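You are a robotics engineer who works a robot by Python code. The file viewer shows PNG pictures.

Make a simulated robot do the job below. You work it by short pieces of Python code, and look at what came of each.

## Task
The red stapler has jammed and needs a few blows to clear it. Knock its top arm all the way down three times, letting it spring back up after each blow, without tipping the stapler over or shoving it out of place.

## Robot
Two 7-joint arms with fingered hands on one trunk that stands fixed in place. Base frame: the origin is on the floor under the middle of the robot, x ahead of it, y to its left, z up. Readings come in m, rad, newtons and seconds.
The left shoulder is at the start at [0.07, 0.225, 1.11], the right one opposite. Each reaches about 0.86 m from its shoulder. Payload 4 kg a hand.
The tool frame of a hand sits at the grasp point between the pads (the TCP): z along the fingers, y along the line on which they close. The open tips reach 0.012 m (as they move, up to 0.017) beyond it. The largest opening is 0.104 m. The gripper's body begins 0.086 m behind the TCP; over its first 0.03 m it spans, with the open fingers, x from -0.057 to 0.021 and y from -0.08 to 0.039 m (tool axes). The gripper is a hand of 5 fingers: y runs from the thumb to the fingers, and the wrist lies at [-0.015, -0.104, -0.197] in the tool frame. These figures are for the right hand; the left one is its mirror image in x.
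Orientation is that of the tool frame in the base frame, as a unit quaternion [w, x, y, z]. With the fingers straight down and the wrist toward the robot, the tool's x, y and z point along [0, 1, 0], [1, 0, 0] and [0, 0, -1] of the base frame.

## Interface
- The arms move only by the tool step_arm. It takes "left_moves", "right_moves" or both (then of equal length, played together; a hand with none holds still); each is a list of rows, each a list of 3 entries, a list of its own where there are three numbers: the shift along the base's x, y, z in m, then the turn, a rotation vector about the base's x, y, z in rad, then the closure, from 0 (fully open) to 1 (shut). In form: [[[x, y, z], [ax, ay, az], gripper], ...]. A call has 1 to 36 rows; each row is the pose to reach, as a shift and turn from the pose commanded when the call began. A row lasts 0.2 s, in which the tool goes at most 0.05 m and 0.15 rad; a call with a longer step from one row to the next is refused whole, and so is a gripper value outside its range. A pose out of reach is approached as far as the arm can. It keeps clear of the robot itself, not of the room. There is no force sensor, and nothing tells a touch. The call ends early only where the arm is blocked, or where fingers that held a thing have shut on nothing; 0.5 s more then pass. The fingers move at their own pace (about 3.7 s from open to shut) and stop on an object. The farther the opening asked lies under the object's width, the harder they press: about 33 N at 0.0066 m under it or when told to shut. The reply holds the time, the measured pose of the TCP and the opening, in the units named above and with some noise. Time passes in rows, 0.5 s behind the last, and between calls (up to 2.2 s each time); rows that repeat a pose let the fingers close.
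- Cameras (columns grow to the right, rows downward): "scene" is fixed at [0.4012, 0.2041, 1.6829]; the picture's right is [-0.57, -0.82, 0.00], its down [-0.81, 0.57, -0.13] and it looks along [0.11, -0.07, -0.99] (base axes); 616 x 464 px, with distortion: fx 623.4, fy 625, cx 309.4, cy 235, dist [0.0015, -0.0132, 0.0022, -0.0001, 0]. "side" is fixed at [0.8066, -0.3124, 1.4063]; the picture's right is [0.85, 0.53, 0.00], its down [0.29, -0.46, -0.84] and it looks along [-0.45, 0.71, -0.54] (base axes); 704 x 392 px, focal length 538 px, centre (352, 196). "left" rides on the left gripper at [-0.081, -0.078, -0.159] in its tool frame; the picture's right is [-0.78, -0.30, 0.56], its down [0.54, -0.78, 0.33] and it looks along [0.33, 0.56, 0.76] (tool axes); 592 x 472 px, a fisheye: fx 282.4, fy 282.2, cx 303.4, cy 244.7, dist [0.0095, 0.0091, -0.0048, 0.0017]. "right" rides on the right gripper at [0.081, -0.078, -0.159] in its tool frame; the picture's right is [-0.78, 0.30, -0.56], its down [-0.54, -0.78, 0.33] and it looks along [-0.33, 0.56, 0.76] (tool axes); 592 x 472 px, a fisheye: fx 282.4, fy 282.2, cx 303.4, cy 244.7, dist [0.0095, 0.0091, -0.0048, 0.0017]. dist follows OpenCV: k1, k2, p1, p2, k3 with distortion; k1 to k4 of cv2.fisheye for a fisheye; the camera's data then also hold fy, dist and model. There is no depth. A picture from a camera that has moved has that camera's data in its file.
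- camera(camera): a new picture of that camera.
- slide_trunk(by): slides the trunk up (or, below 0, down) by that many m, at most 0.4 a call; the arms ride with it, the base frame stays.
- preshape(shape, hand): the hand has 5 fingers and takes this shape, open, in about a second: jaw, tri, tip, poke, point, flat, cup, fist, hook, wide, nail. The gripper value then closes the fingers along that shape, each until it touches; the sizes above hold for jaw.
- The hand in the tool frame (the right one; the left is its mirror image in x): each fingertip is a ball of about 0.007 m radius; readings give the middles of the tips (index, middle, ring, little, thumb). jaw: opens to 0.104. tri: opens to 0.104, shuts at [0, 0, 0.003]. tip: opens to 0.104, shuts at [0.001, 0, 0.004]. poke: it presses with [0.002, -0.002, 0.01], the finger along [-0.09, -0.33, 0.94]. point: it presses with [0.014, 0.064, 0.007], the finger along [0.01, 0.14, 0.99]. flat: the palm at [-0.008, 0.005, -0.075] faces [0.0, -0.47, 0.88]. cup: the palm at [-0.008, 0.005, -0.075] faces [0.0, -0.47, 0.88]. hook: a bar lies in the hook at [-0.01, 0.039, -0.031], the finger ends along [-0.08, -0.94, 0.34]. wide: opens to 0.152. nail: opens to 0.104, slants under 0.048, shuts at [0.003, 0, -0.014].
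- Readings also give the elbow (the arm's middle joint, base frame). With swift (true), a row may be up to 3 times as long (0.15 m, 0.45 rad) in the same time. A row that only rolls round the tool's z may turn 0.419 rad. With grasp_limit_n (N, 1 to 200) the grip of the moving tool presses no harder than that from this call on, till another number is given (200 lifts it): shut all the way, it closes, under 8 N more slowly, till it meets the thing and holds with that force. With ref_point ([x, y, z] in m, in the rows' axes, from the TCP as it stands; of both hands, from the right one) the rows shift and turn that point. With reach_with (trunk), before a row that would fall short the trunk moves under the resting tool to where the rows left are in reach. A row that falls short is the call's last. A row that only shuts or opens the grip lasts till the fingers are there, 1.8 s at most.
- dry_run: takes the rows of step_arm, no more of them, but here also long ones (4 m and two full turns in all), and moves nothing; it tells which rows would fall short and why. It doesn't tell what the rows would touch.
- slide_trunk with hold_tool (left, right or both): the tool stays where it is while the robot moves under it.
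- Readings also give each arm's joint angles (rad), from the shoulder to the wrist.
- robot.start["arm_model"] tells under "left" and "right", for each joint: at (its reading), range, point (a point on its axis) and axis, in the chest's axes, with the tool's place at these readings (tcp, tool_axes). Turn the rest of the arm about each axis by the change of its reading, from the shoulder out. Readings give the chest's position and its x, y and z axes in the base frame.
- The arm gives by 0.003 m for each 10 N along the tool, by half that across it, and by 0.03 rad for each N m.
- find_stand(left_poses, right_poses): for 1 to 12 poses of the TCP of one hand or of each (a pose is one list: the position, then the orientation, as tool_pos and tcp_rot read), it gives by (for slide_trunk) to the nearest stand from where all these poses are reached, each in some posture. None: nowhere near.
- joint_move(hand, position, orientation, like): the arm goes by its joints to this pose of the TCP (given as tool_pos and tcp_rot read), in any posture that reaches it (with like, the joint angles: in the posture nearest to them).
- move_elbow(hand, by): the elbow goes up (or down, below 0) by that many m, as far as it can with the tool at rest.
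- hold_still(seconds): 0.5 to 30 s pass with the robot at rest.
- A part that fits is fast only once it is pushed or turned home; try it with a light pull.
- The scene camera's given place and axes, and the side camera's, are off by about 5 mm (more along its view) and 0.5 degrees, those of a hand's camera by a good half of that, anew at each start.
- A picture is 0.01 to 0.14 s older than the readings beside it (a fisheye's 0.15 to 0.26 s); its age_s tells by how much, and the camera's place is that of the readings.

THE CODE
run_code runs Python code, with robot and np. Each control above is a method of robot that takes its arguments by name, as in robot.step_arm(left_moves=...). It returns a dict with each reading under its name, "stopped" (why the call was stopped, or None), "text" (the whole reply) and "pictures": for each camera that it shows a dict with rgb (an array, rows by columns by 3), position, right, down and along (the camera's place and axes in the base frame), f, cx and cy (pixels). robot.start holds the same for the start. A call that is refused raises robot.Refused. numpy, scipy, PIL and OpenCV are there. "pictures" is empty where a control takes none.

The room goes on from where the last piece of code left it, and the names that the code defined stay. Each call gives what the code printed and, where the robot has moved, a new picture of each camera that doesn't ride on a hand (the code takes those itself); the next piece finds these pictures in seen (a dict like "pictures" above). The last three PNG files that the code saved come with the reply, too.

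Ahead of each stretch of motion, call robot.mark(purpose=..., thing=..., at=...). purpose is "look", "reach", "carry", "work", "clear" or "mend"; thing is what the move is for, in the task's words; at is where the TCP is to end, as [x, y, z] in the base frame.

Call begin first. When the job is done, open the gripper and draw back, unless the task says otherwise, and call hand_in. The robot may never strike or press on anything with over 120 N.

Request:
begin()

```text
The code runs in /workdir/runs/start0.
time: 0.0
left_tool_pos: [0.3975, 0.3529, 1.0935]
left_tcp_rot: [0.001, 0.707, 0.708, 0.0]
left_opening: 0.1036
left_shape: jaw
left_fingertips: [[-0.0066, 0.0589, 0.0028], [0.0109, 0.0593, 0.0047], [0.0275, 0.0602, 0.0], [0.0426, 0.057, -0.0193], [0.0, -0.0598, 0.0024]]
left_joint angles: [0.283, 1.721, 0.323, 2.224, 1.656, -1.45, 0.7]
left_elbow: [0.0713, 0.5528, 1.1701]
right_tool_pos: [0.5063, -0.0237, 1.1132]
right_tcp_rot: [0.0, 0.708, 0.707, 0.0]
right_opening: 0.1037
right_shape: jaw
right_fingertips: [[0.0065, 0.0586, 0.0034], [-0.0112, 0.0588, 0.0037], [-0.0281, 0.0582, -0.0001], [-0.0432, 0.0568, -0.0199], [0.0001, -0.0586, 0.0023]]
right_joint angles: [2.009, 0.41, -1.447, 1.799, -1.747, 1.653, -1.772]
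right_elbow: [0.3513, -0.341, 1.2437]
trunk travel left (down, up): [-0.605, 0.335]
chest position: [0.0013, 0.0002, 1.1112]
chest axes: [[1.0, -0.0002, -0.0002], [0.0002, 1.0, -0.0001], [0.0002, 0.0001, 1.0]]
at 0 s; pictures: scene, side
```

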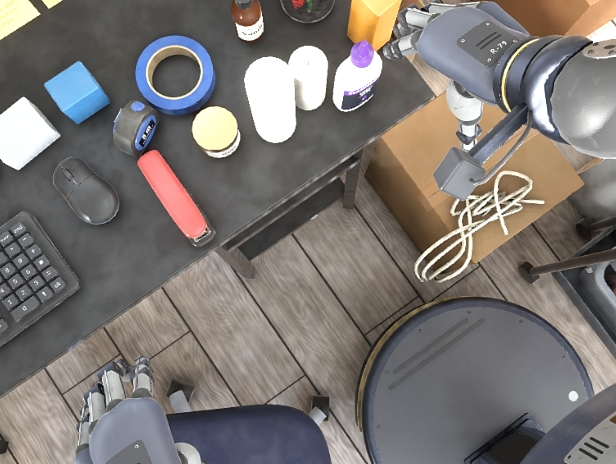

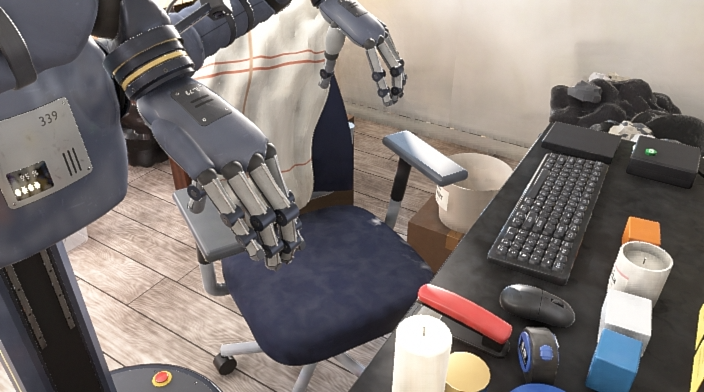

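```python
from PIL import Image
import cv2
S=robot.start
print(S.keys())
for k,p in S['pictures'].items():
    print(k,{a:(b if a!='rgb' else b.shape) for a,b in p.items()})
def crop(p,box,sc,name):
    im=Image.fromarray(p['rgb']).crop(box)
    im=im.resize((im.width*sc,im.height*sc),Image.BICUBIC); im.save(name)
crop(S['pictures']['scene'],(120,130,240,260),8,'a.png')
crop(S['pictures']['side'],(400,265,540,375),8,'b.png')
print(S['arm_model'])
```

```text
dict_keys(['stopped', 'text', 'time', 'left_tool_pos', 'left_tcp_rot', 'left_opening', 'left_shape', 'left_fingertips', 'left_joint angles', 'left_elbow', 'right_tool_pos', 'right_tcp_rot', 'right_opening', 'right_shape', 'right_fingertips', 'right_joint angles', 'right_elbow', 'trunk travel left (down, up)', 'chest position', 'chest axes', 'pictures', 'arm_model'])
scene {'position': array([0.4012, 0.2041, 1.6829]), 'right': array([-0.5746, -0.8184,  0.    ]), 'down': array([-0.8115,  0.5697, -0.13  ]), 'along': array([ 0.1064, -0.0747, -0.9915]), 'f': 623.4, 'cx': 309.4, 'cy': 235.0, 'fy': 625.0, 'dist': array([ 0.0015, -0.0132,  0.0022, -0.0001,  0.    ]), 'model': 'radial', 'age_s': 0.086, 'rgb': (464, 616, 3)}
right {'position': array([0.426 , 0.0568, 1.2707]), 'right': array([ 0.296 , -0.7758,  0.5573]), 'down': array([-0.7773, -0.5347, -0.3314]), 'along': array([ 0.5551, -0.3351, -0.7614]), 'f': 282.4, 'cx': 303.4, 'cy': 244.7, 'fy': 282.2, 'dist': array([ 0.0095,  0.0091, -0.0048,  0.0017]), 'model': 'fisheye', 'age_s': 0.185, 'rgb': (472, 592, 3)}
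left {'position': array([0.3194, 0.2734, 1.254 ]), 'right': array([-0.2949, -0.7779, -0.5548]), 'down': array([-0.7775,  0.533 , -0.3339]), 'along': array([ 0.5555,  0.3329, -0.7621]), 'f': 282.4, 'cx': 303.4, 'cy': 244.7, 'fy': 282.2, 'dist': array([ 0.0095,  0.0091, -0.0048,  0.0017]), 'model': 'fisheye', 'age_s': 0.179, 'rgb': (472, 592, 3)}
side {'position': array([ 0.8066, -0.3124,  1.4063]), 'right': array([0.848, 0.53 , 0.   ]), 'down': array([ 0.2879, -0.4606, -0.8396]), 'along': array([-0.445 ,  0.712 , -0.5432]), 'f': 538.5, 'cx': 352.0, 'cy': 196.0, 'age_s': 0.108, 'rgb': (392, 704, 3)}
{'left': {'at': [0.28222, 1.72159, 0.32358, 2.22337, 1.65649, -1.45089, 0.69953], 'range': [[-1.15192, 2.96706], [-0.40143, 2.56563], [-2.56563, 2.56563], [0.03491, 2.51327], [-2.86234, 2.86234], [-2.00713, 2.00713], [-3.00197, 3.00197]], 'point': [[0.0698, 0.1548, 0.0001], [0.0698, 0.2248, 0.0001], [0.0657, 0.3227, 0.0144], [0.0725, 0.5501, 0.0591], [0.1492, 0.5019, 0.1042], [0.2924, 0.3674, 0.1805], [0.3255, 0.3674, 0.1366]], 'axis': [[0.0, -1.0, -0.0001], [0.9604, 0.0, 0.2786], [0.0418, -0.9886, -0.1444], [0.5665, 0.1425, -0.8116], [-0.6793, 0.6383, -0.3621], [-0.5133, -0.7659, -0.3872], [-0.6019, -0.0004, 0.7986]], 'slides': [False, False, False, False, False, False, False], 'tcp': [0.3969, 0.3524, -0.0167], 'tool_axes': [[-0.0011, 1.0, -0.0004], [1.0, 0.0011, 0.0001], [0.0001, -0.0004, -1.0]]}, 'right': {'at': [2.00975, 0.41085, -1.44705, 1.79978, -1.7469, 1.65265, -1.77064], 'range': [[-1.15192, 2.96706], [-0.40143, 2.56563], [-2.56563, 2.56563], [0.03491, 2.51327], [-2.86234, 2.86234], [-2.00713, 2.00713], [-3.00197, 3.00197]], 'point': [[0.0698, -0.1552, 0.0001], [0.0698, -0.2252, 0.0], [0.152, -0.2647, 0.0386], [0.3498, -0.3388, 0.1342], [0.3783, -0.2456, 0.1614], [0.4015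, -0.0397, 0.2003], [0.4346, -0.0397, 0.1564]], 'axis': [[0.0, -1.0, -0.0001], [0.4251, 0.0001, -0.9052], [0.8298, -0.3995, 0.3896], [-0.4664, -0.1134, 0.8773], [0.11, 0.9766, 0.1847], [-0.7824, 0.1997, -0.5899], [0.6019, -0.0004, -0.7986]], 'slides': [False, False, False, False, False, False, False], 'tcp': [0.5059, -0.0247, 0.0031], 'tool_axes': [[0.0012, 1.0, 0.0004], [1.0, -0.0012, 0.0001], [0.0001, 0.0004, -1.0]]}}
at 0 s; pictures: a.png, b.png
```

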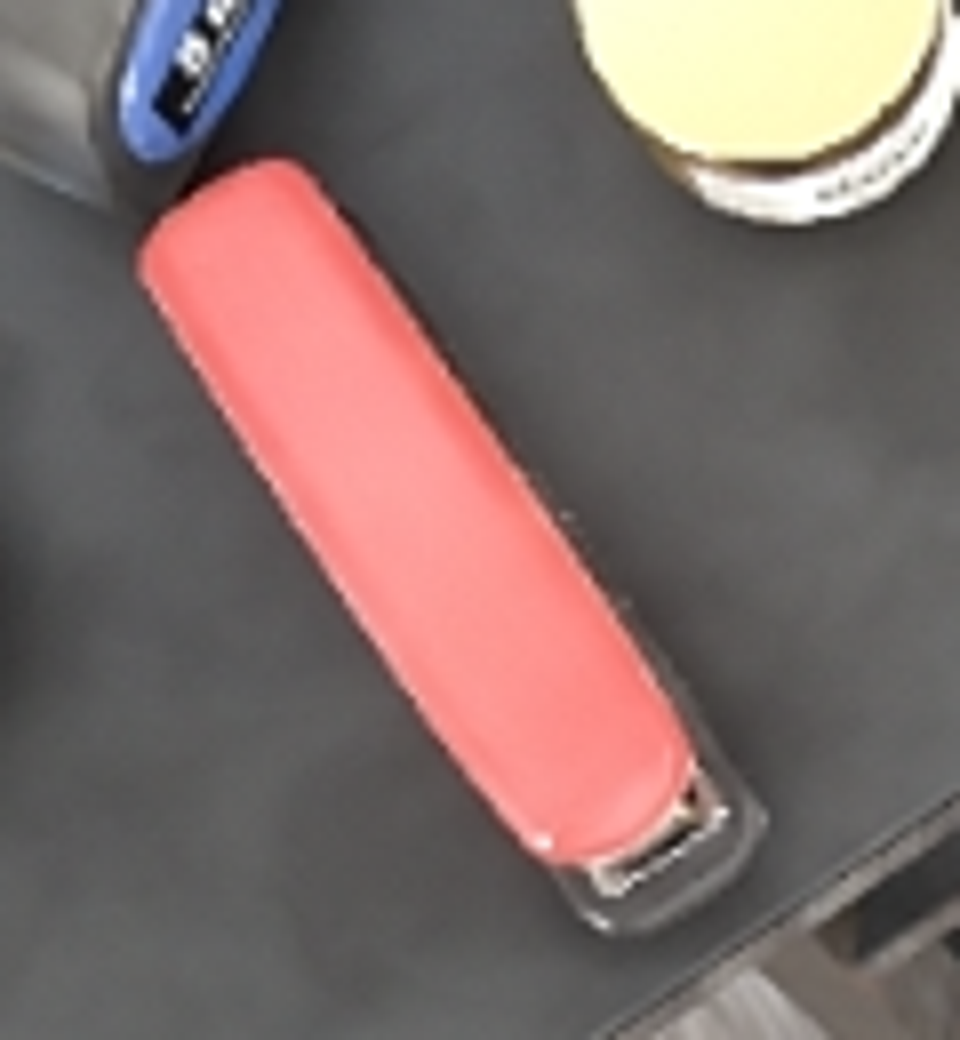

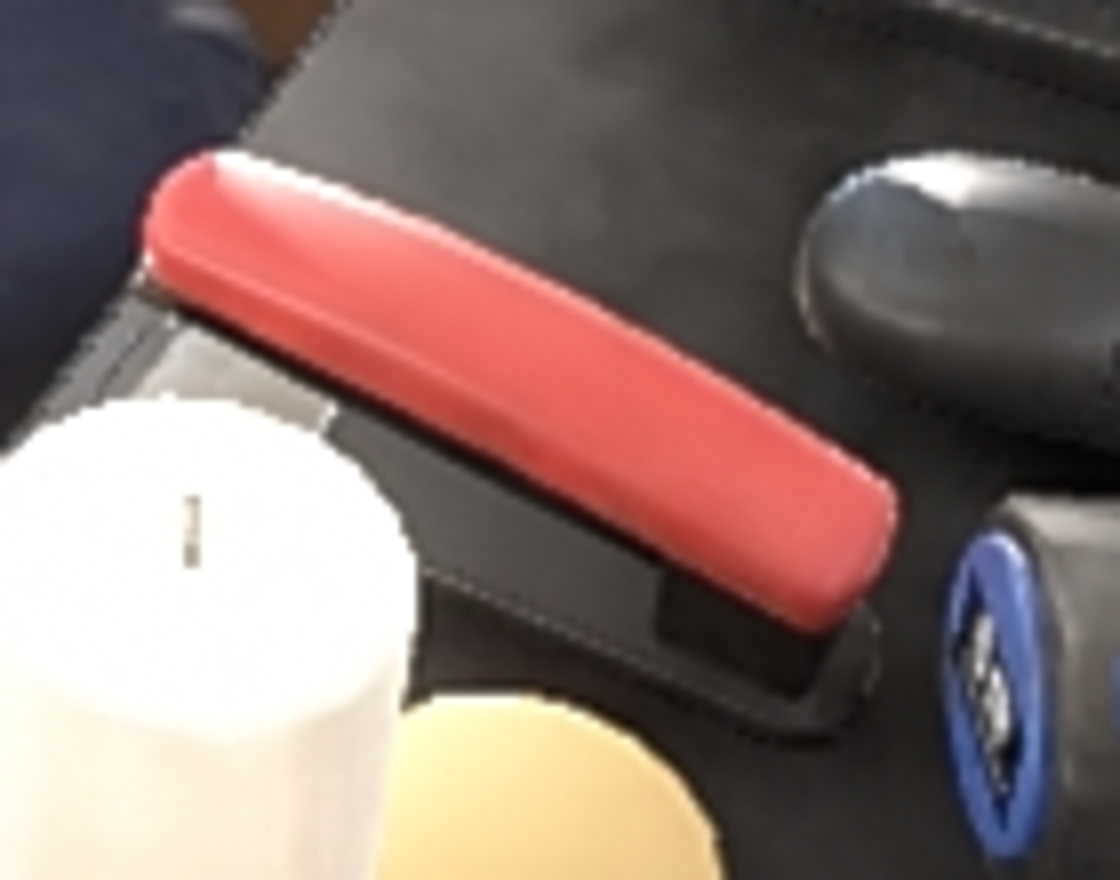

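```python
P=S['pictures']
def K(p): return np.array([[p['f'],0,p['cx']],[0,p.get('fy',p['f']),p['cy']],[0,0,1.]])
def ray(p,u,v):
    pt=np.array([[[u,v]]],float)
    if p.get('model')=='fisheye': n=cv2.fisheye.undistortPoints(pt,K(p),np.array(p['dist']))[0,0]
    elif 'dist' in p: n=cv2.undistortPoints(pt,K(p),np.array(p['dist']))[0,0]
    else: n=[(u-p['cx'])/p['f'],(v-p['cy'])/p['f']]
    d=n[0]*p['right']+n[1]*p['down']+p['along']
    return np.array(p['position']),d/np.linalg.norm(d)
def proj(p,X):
    X=np.atleast_2d(np.array(X,float))-p['position']
    C=np.stack([X@p['right'],X@p['down'],X@p['along']],1)
    if p.get('model')=='fisheye': return cv2.fisheye.projectPoints(C[None],np.zeros(3),np.zeros(3),K(p),np.array(p['dist']))[0][0]
    return cv2.projectPoints(C,np.zeros(3),np.zeros(3),K(p),np.array(p.get('dist',np.zeros(5))))[0][:,0]
def tri(*rs):
    A=np.zeros((3,3));b=np.zeros(3)
    for o,d in rs:
        M=np.eye(3)-np.outer(d,d);A+=M;b+=M@o
    X=np.linalg.solve(A,b)
    return X.round(4),[round(float(np.linalg.norm(np.cross(X-o,d))),4) for o,d in rs]
def onz(p,u,v,z):
    o,d=ray(p,u,v);return (o+d*(z-o[2])/d[2]).round(4)
sc=lambda x,y:(120+x/8-.5,130+y/8-.5)
sd=lambda x,y:(400+x/8-.5,265+y/8-.5)
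print('nose',tri(ray(P['scene'],*sc(630,835)),ray(P['side'],*sd(165,195))))
print('rear',tri(ray(P['scene'],*sc(210,195)),ray(P['side'],*sd(870,555))))
print('wick',tri(ray(P['scene'],268,78),ray(P['side'],*sd(192,565))))
print('anvil',tri(ray(P['scene'],*sc(610,895)),ray(P['side'],*sd(170,320))))
print('lid',tri(ray(P['scene'],214.5,127.5),ray(P['side'],466,371)))
for k in ['left','right']:
    Image.fromarray(P[k]['rgb']).resize((1184,944),Image.BICUBIC).save(k+'.png')
Image.fromarray(P['scene']['rgb']).resize((1232,928),Image.BICUBIC).save('a.png')
```

```text
nose (array([0.5751, 0.2609, 0.8458]), [0.0044, 0.0044])
rear (array([0.7147, 0.2598, 0.8298]), [0.0044, 0.0044])
wick (array([0.6593, 0.0787, 0.9621]), [0.0047, 0.0047])
anvil (array([0.5756, 0.2717, 0.805 ]), [0.0059, 0.0059])
lid (array([0.6893, 0.1604, 0.8373]), [0.0034, 0.0034])
at 0 s; pictures: left.png, right.png, a.png
```

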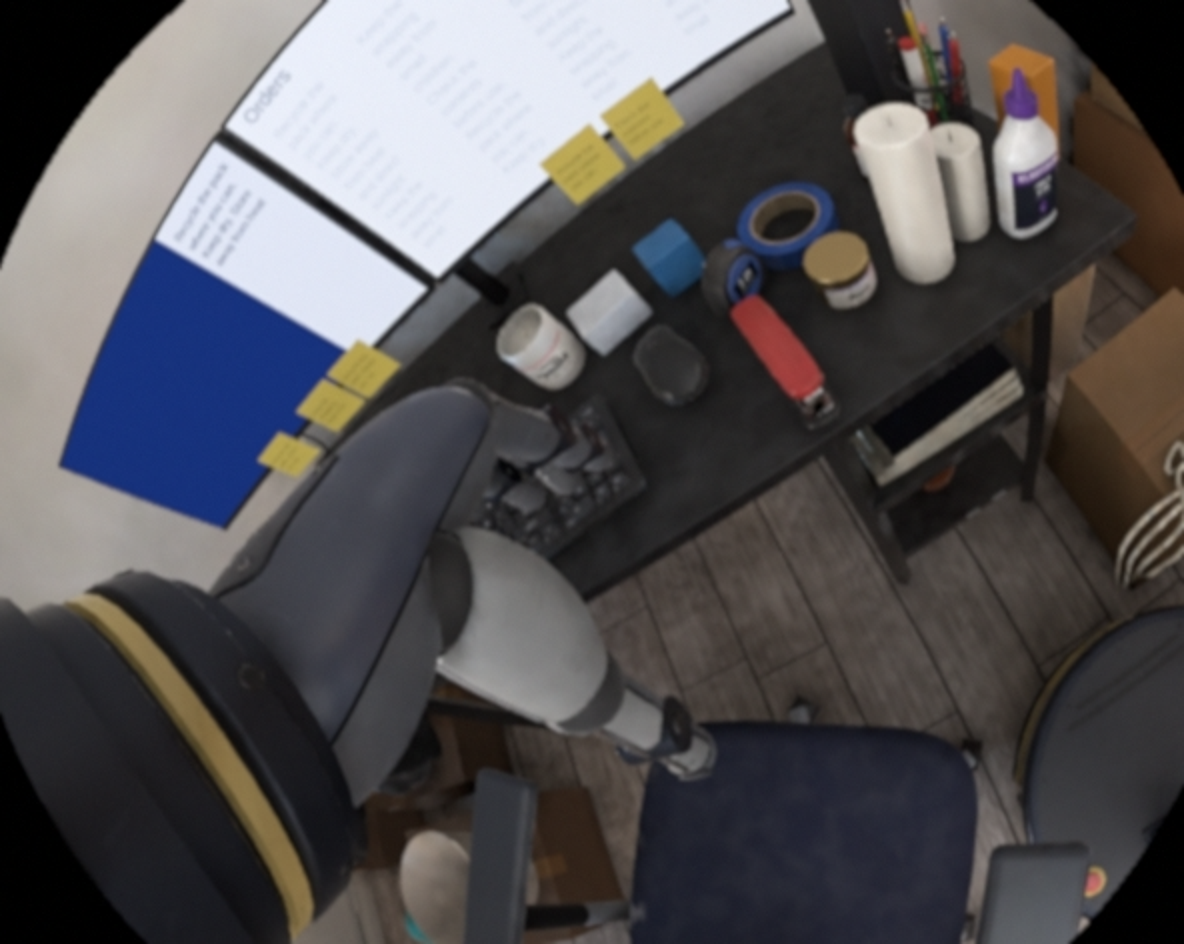

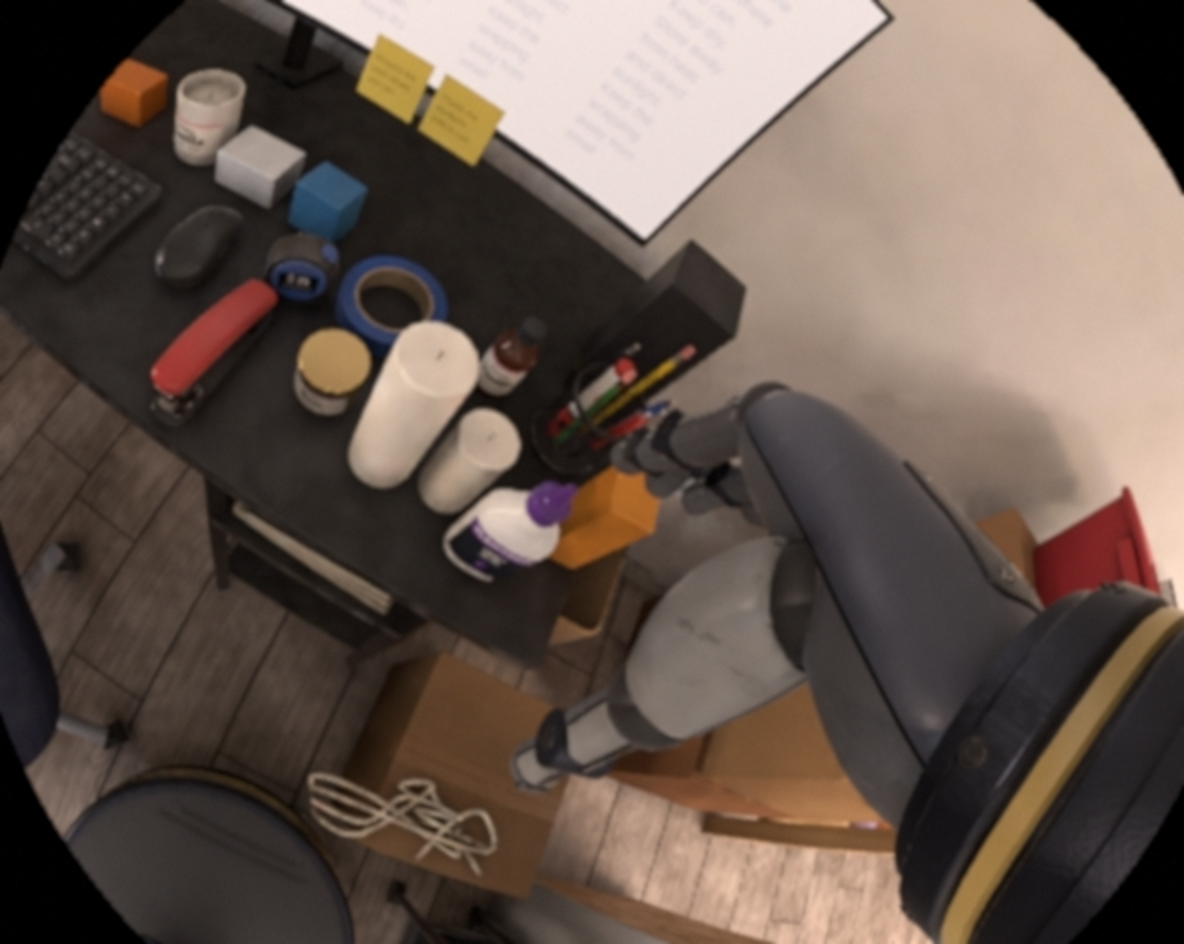

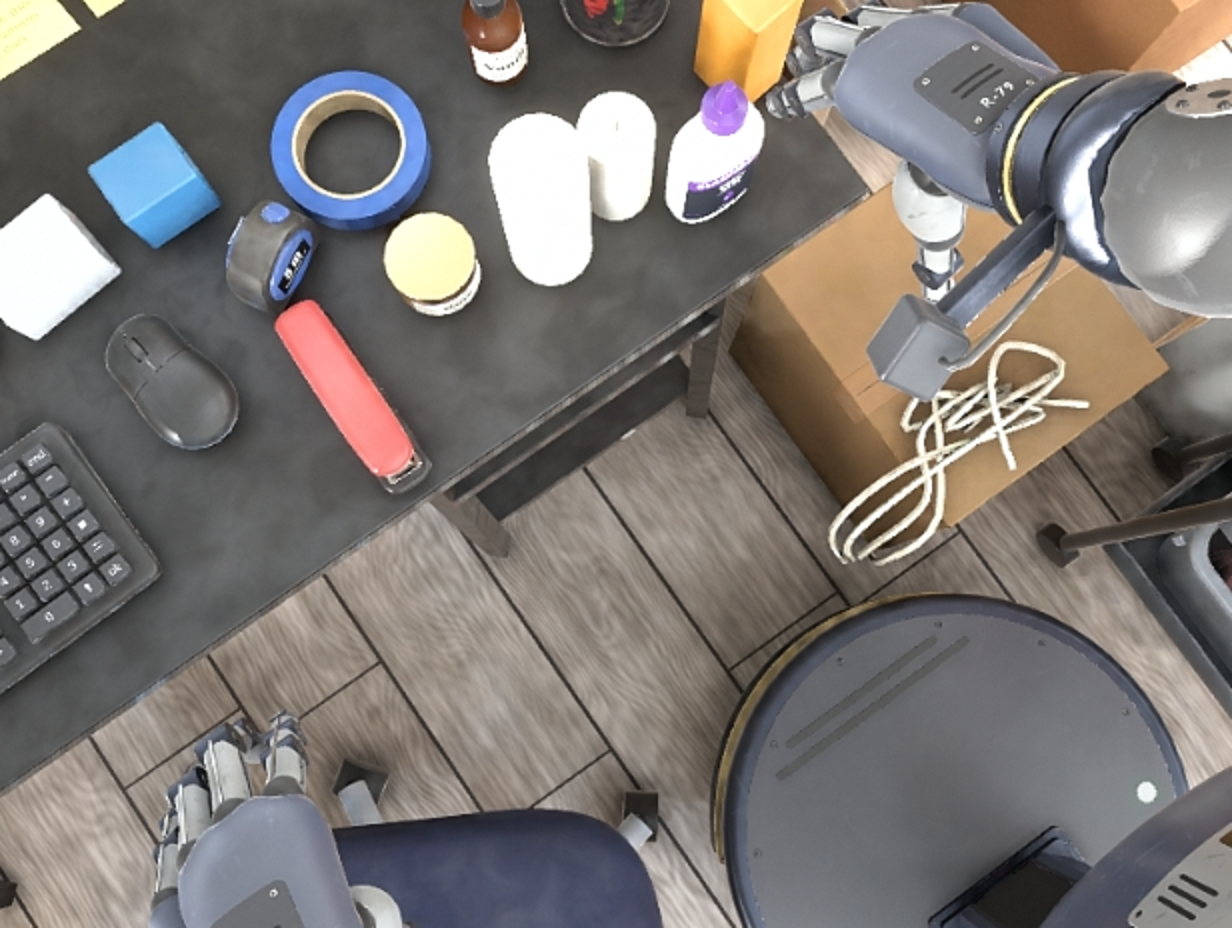

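```python
def avg(cam,n=4):
    ps=[robot.camera(camera=cam)['pictures'][cam] for _ in range(n)]
    p=dict(ps[-1]); p['rgb']=np.mean([q['rgb'] for q in ps],0).round().astype(np.uint8)
    for k in ['position','right','down','along']: p[k]=np.mean([q[k] for q in ps],0)
    return p
A={c:avg(c) for c in ['scene','side','left','right']}
from PIL import ImageDraw
def gcrop(p,box,s,name,gam=1.0,step=10,pts=None):
    a=(255*(p['rgb']/255.)**gam).astype(np.uint8)
    im=Image.fromarray(a).crop(box); im=im.resize((im.width*s,im.height*s),Image.BICUBIC)
    d=ImageDraw.Draw(im)
    if pts is not None:
        for u,v in pts:
            x=(u+.5-box[0])*s;y=(v+.5-box[1])*s
            d.ellipse([x-2,y-2,x+2,y+2],fill=(0,255,0))
    if name: im.save(name)
    return im
gcrop(A['left'],(270,20,570,250),4,'a.png',.6)
gcrop(A['right'],(40,20,340,340),4,'b.png',.6)
gcrop(A['side'],(370,190,704,392),4,'c.png',.8)
```

```text
at 0 s; pictures: a.png, b.png, c.png
```

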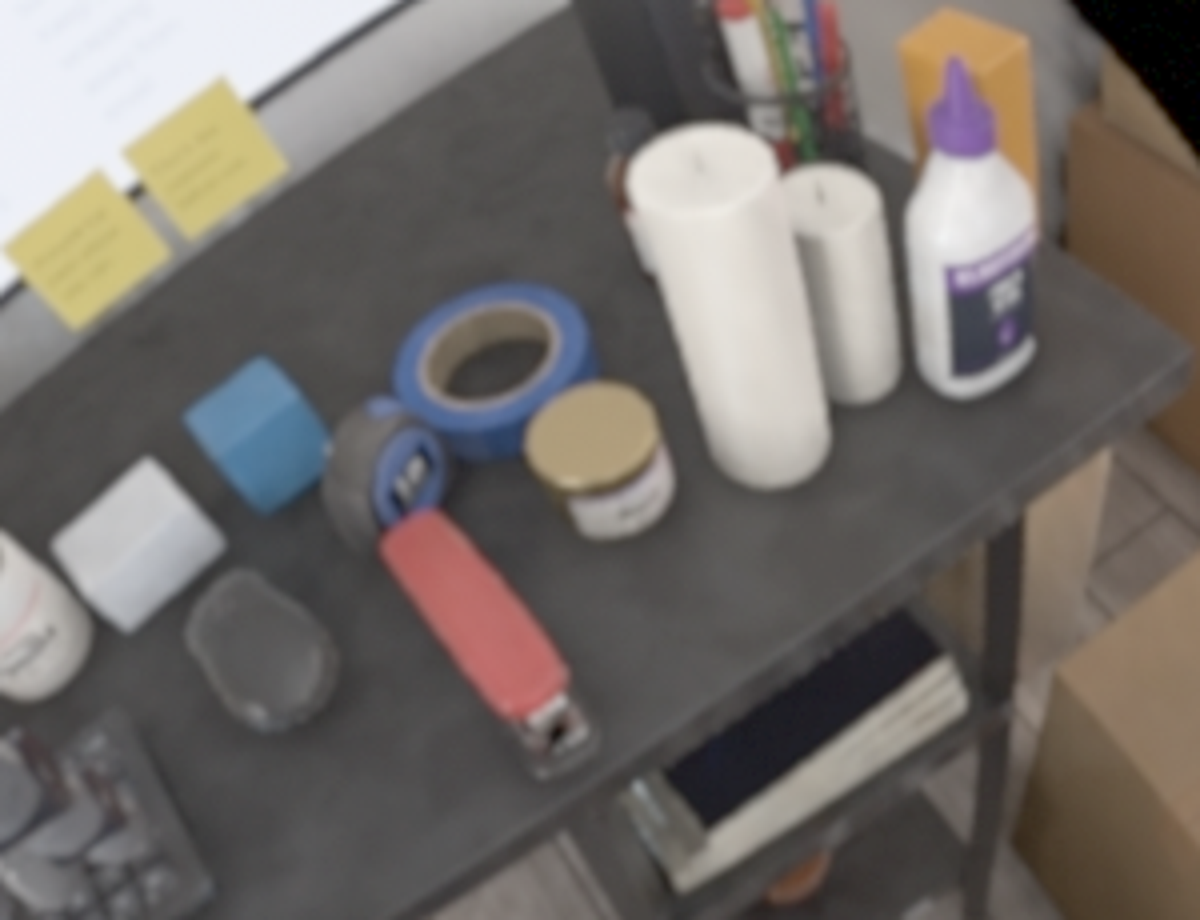

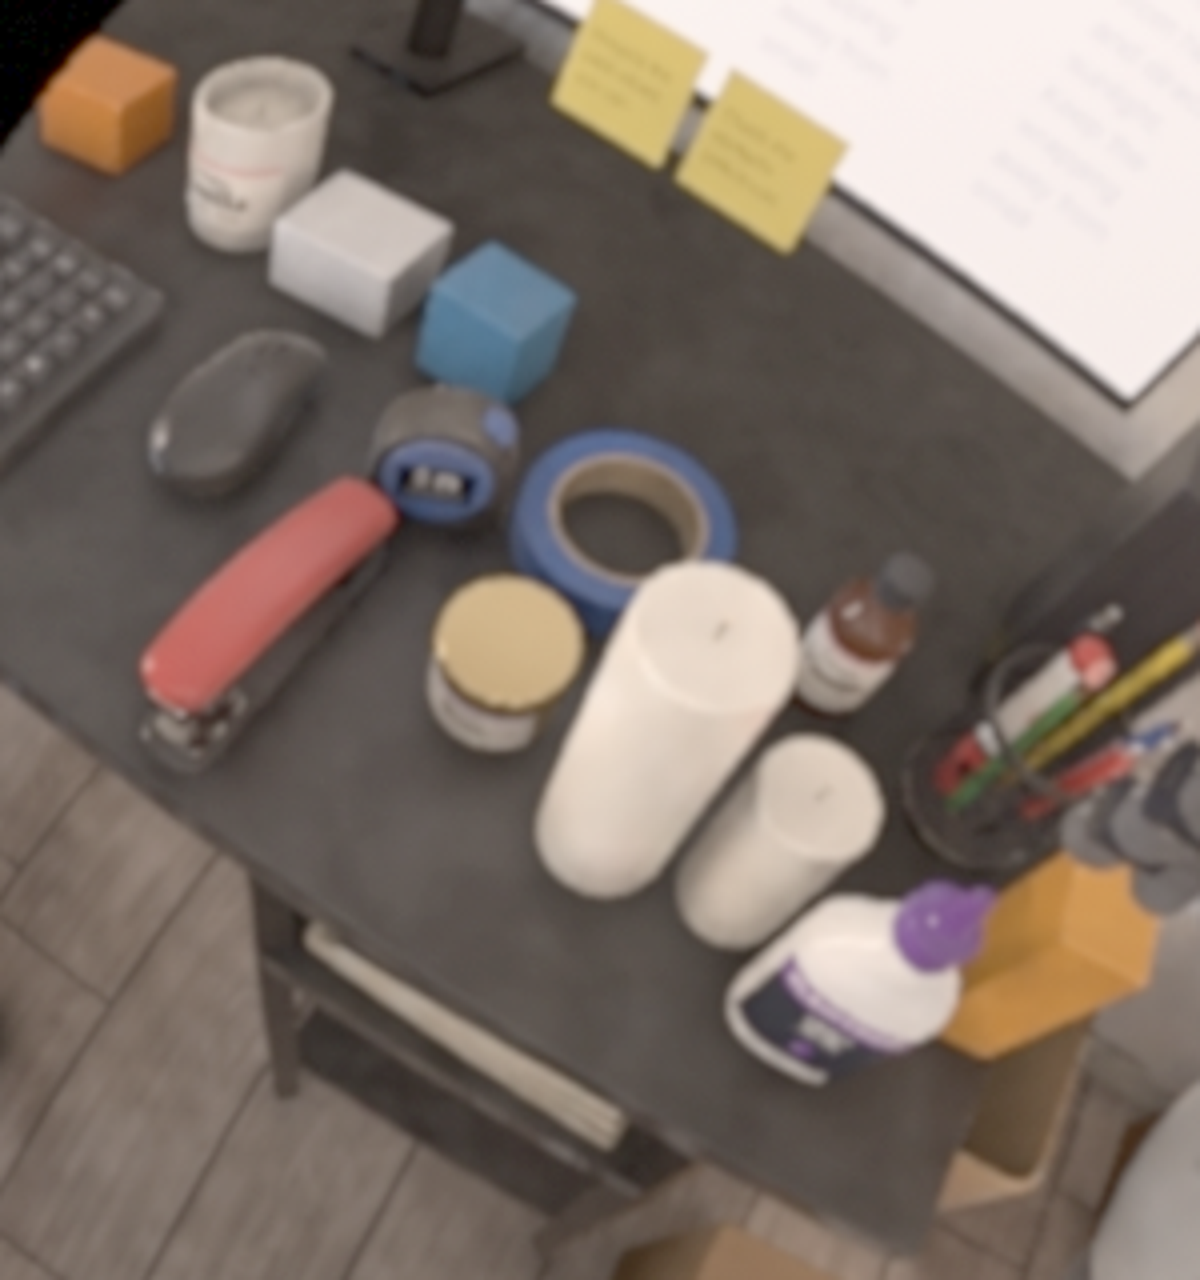

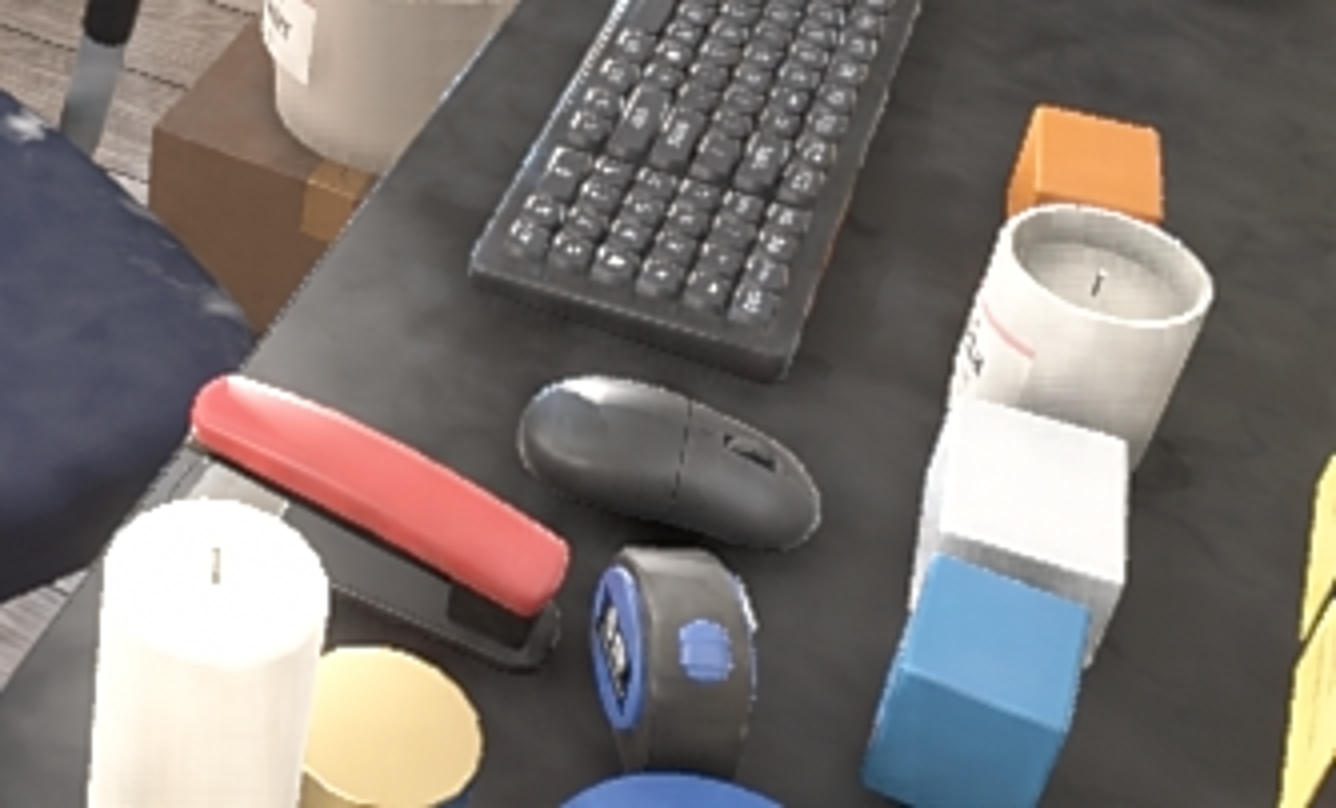

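```python
gcrop(A['scene'],(0,0,260,260),5,'a.png',1.0)
gcrop(A['scene'],(220,0,460,220),5,'b.png',2.0)
```

```text
at 0 s; pictures: a.png, b.png
```

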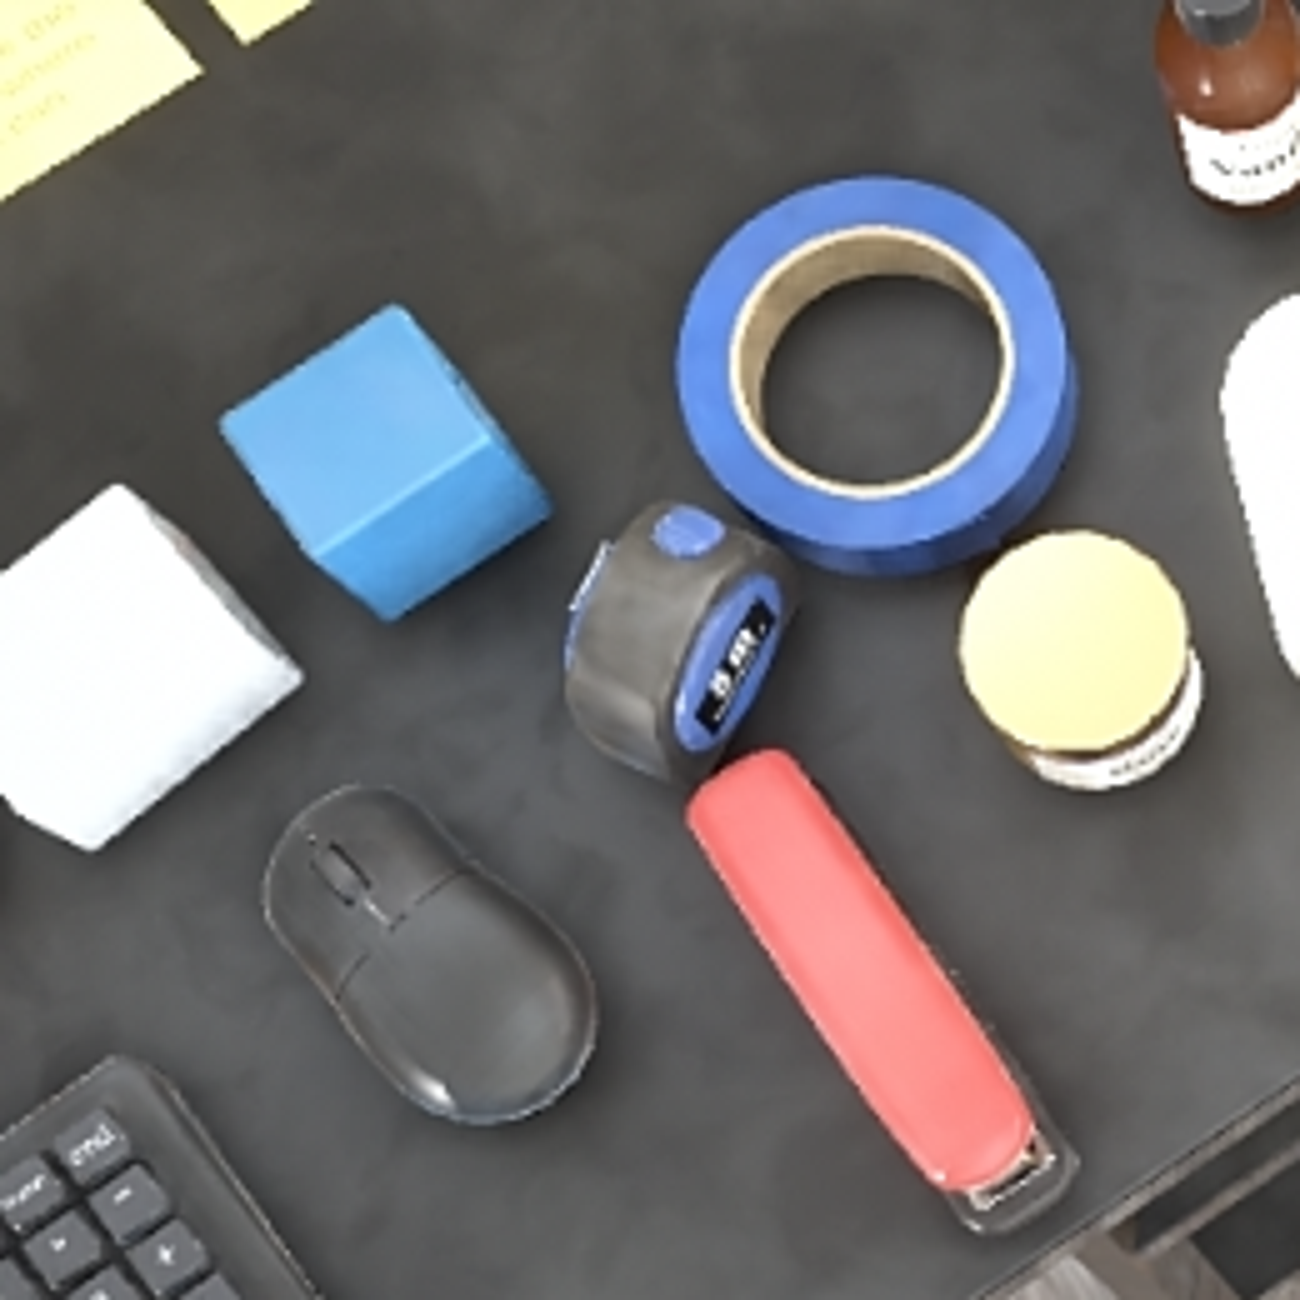

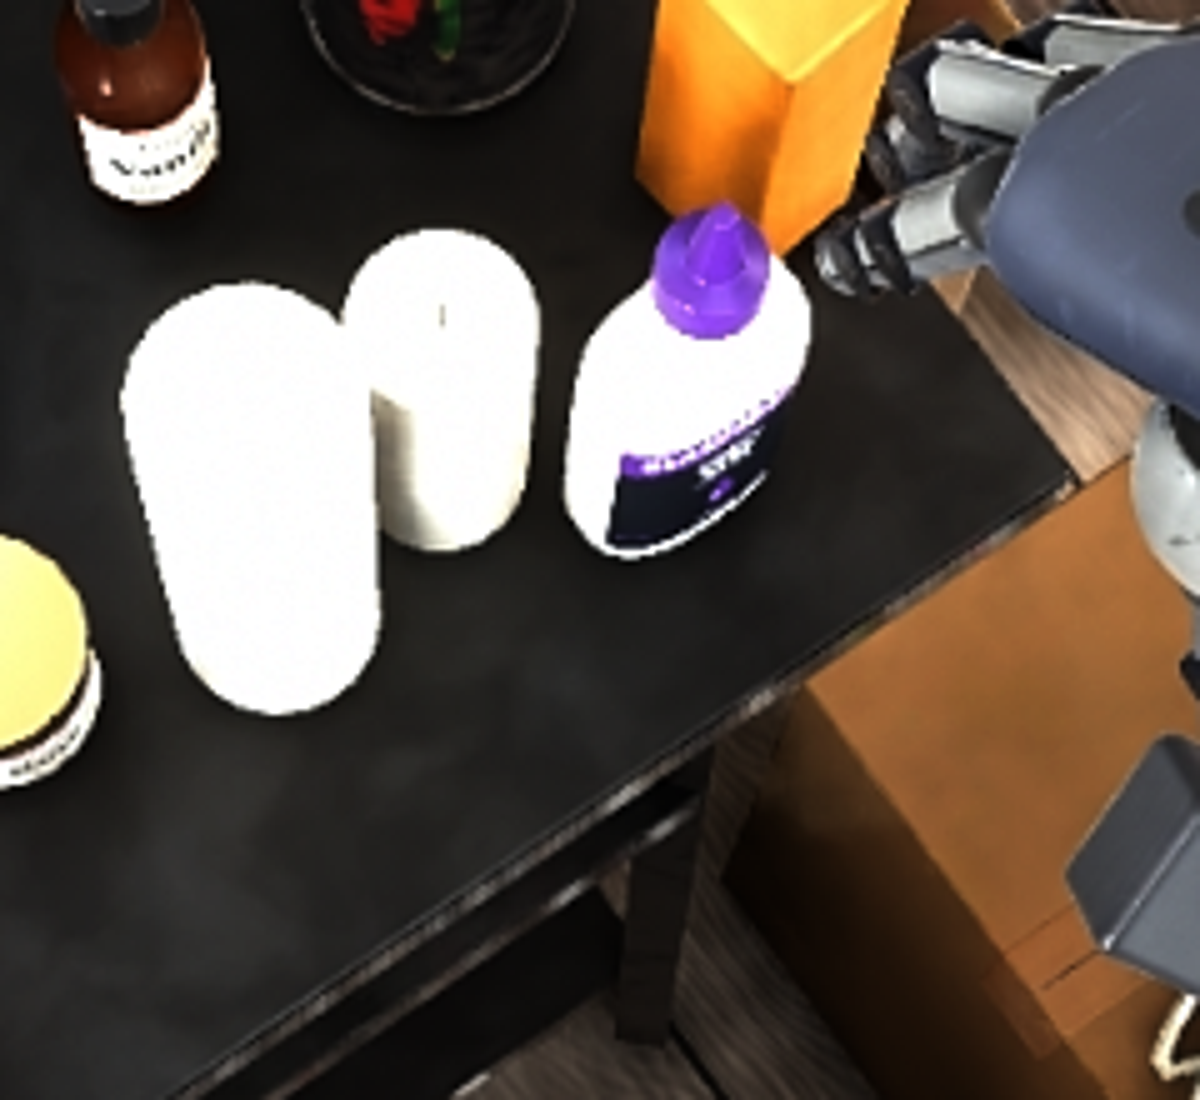

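```python
from scipy.optimize import least_squares
from scipy.spatial.transform import Rotation as Rot
f_={'s':('scene',0,0,5),'sb':('scene',220,0,5),'l':('left',270,20,4),'r':('right',40,20,4),'d':('side',370,190,4)}
raw={
'bFR':dict(s=(397,302),l=(263,355),r=(577,298),d=(1063,732)),
'bFL':dict(s=(217,420),l=(183,420),r=(494,241),d=(1090,607)),
'bNL':dict(s=(314,558),l=(226,462),r=(431,291),d=(937,553)),
'bNR':dict(s=(492,440),l=(303,397),r=(516,345),d=(897,670)),
'bNRb':dict(s=(554,512),d=(862,780)),
'bNLb':dict(s=(388,623),l=(264,516),r=(415,362)),
'wFR':dict(s=(120,481),l=(148,456),r=(453,230),d=(1124,583)),
'wFL':dict(l=(51,545),r=(343,171),d=(1127,440)),
'wNR':dict(r=(385,283),d=(940,530)),
'wNRb':dict(s=(305,680),l=(228,543),r=(378,337)),
'wNLb':dict(s=(92,853),l=(127,634),r=(270,280)),
'lid':dict(s=(1073,640),l=(592,434),r=(508,641),d=(382,727)),
'tape':dict(s=(872,361),l=(490,355),r=(627,520)),
'wick':dict(l=(700,172),r=(717,640),d=(215,582),sb=(248,402)),
'wick2':dict(l=(823,200),r=(817,800),sb=(441,325)),
'glue':dict(sb=(724,207),l=(955,58),r=(993,897)),
'n1':dict(s=(205,71),l=(172,255),r=(661,169)),
'n2':dict(s=(245,46),l=(191,241),r=(674,180)),
'n3':dict(l=(290,165),r=(789,255)),
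'n4':dict(l=(221,75),r=(848,147)),
'btn':dict(s=(688,531),l=(383,407),r=(501,425),d=(706,651)),
'desk':dict(sb=(1075,478),l=(1192,350),r=(920,1250)),
'oFL':dict(d=(1158,127),r=(102,36)),
'wick3':dict(d=(1096,293),r=(263,115)),
}
obs={n:[(f_[k][0],f_[k][1]+x/f_[k][3]-.5,f_[k][2]+y/f_[k][3]-.5) for k,(x,y) in o.items()] for n,o in raw.items()}
cams=['scene','side','left','right']
def adj(p,d):
    q=dict(p);R=Rot.from_rotvec(d[3:]).as_matrix()
    q['position']=p['position']+d[:3]
    for k in ['right','down','along']:q[k]=R@p[k]
    return q
names=list(obs)
X0=np.array([tri(*[ray(A[c],u,v) for c,u,v in obs[n]])[0] for n in names])
sig={'scene':(.004,.006),'side':(.004,.006),'left':(.002,.004),'right':(.002,.004)}
def res(x):
    C={c:adj(A[c],x[6*i:6*i+6]) for i,c in enumerate(cams)}
    X=x[24:].reshape(-1,3);r=[]
    for n,Xn in zip(names,X):
        for c,u,v in obs[n]: r+=list((proj(C[c],Xn)[0]-[u,v])/.5)
    for i,c in enumerate(cams): r+=list(x[6*i:6*i+3]/sig[c][0])+list(x[6*i+3:6*i+6]/sig[c][1])
    return np.array(r)
so=least_squares(res,np.r_[np.zeros(24),X0.ravel()],x_scale=.001)
print(so.cost,len(so.fun),np.abs(so.fun).max())
D={c:so.x[6*i:6*i+6] for i,c in enumerate(cams)}
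for c in cams:print(c,D[c].round(4))
cov=np.linalg.inv(so.jac.T@so.jac);sdv=np.sqrt(np.diag(cov))[24:].reshape(-1,3)
for n,x,s_ in zip(names,so.x[24:].reshape(-1,3),sdv):print(n,x.round(4),s_.round(4))
C={c:adj(A[c],D[c]) for c in cams}
gcrop(A['left'],(350,135,440,225),12,'a.png',.6)
gcrop(A['right'],(60,130,150,220),12,'b.png',.6)
gcrop(A['side'],(405,275,525,370),10,'c.png',.6)
```

```text
42.716472414436296 172 4.193209097762178
scene [-0.0025 -0.0064 -0.0005 -0.0099 -0.0005  0.0022]
side [ 0.0001  0.001   0.0015 -0.0007 -0.0001  0.0029]
left [-0.0005  0.001  -0.0005  0.0035  0.0028 -0.002 ]
right [ 0.0011  0.0003  0.0002 -0.0003 -0.0008 -0.0012]
bFR [0.869  0.2489 0.8619] [0.0035 0.0022 0.0037]
bFL [0.8685 0.3079 0.8617] [0.0035 0.0024 0.0038]
bNL [0.8205 0.3069 0.8588] [0.0033 0.0024 0.0038]
bNR [0.8205 0.2489 0.8595] [0.0032 0.0022 0.0037]
bNRb [0.8212 0.2496 0.8046] [0.0033 0.0023 0.0042]
bNLb [0.8191 0.3068 0.8064] [0.0036 0.0025 0.0047]
wFR [0.8777 0.3408 0.8474] [0.0037 0.0026 0.004 ]
wFL [0.8697 0.4196 0.8467] [0.0039 0.0032 0.0042]
wNR [0.8201 0.3377 0.8439] [0.0034 0.0029 0.0042]
wNRb [0.8182 0.3347 0.8071] [0.0036 0.0026 0.0047]
wNLb [0.8106 0.413  0.805 ] [0.0037 0.003  0.0047]
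lid [0.6865 0.1495 0.8476] [0.0025 0.0019 0.0036]
tape [0.7958 0.1494 0.8267] [0.0035 0.002  0.0044]
wick [0.6566 0.0701 0.9695] [0.0022 0.0017 0.0027]
wick2 [0.6657 0.0061 0.9116] [0.0026 0.002  0.0036]
glue [ 0.6295 -0.0512  0.9754] [0.0024 0.0022 0.0032]
n1 [0.9129 0.2523 0.9276] [0.004  0.0022 0.0037]
n2 [0.9117 0.2404 0.9284] [0.004  0.0022 0.0037]
n3 [0.9127 0.1671 0.9291] [0.0054 0.0021 0.0042]
n4 [0.9134 0.1699 0.9995] [0.0051 0.0021 0.0035]
btn [0.7667 0.2191 0.8649] [0.0029 0.002  0.0036]
desk [ 0.56   -0.1478  0.8018] [0.0025 0.0032 0.0052]
oFL [0.8531 0.627  0.8559] [0.0044 0.0058 0.0051]
wick3 [0.8456 0.4654 0.8735] [0.0038 0.0039 0.0043]
at 0 s; pictures: a.png, b.png, c.png
```

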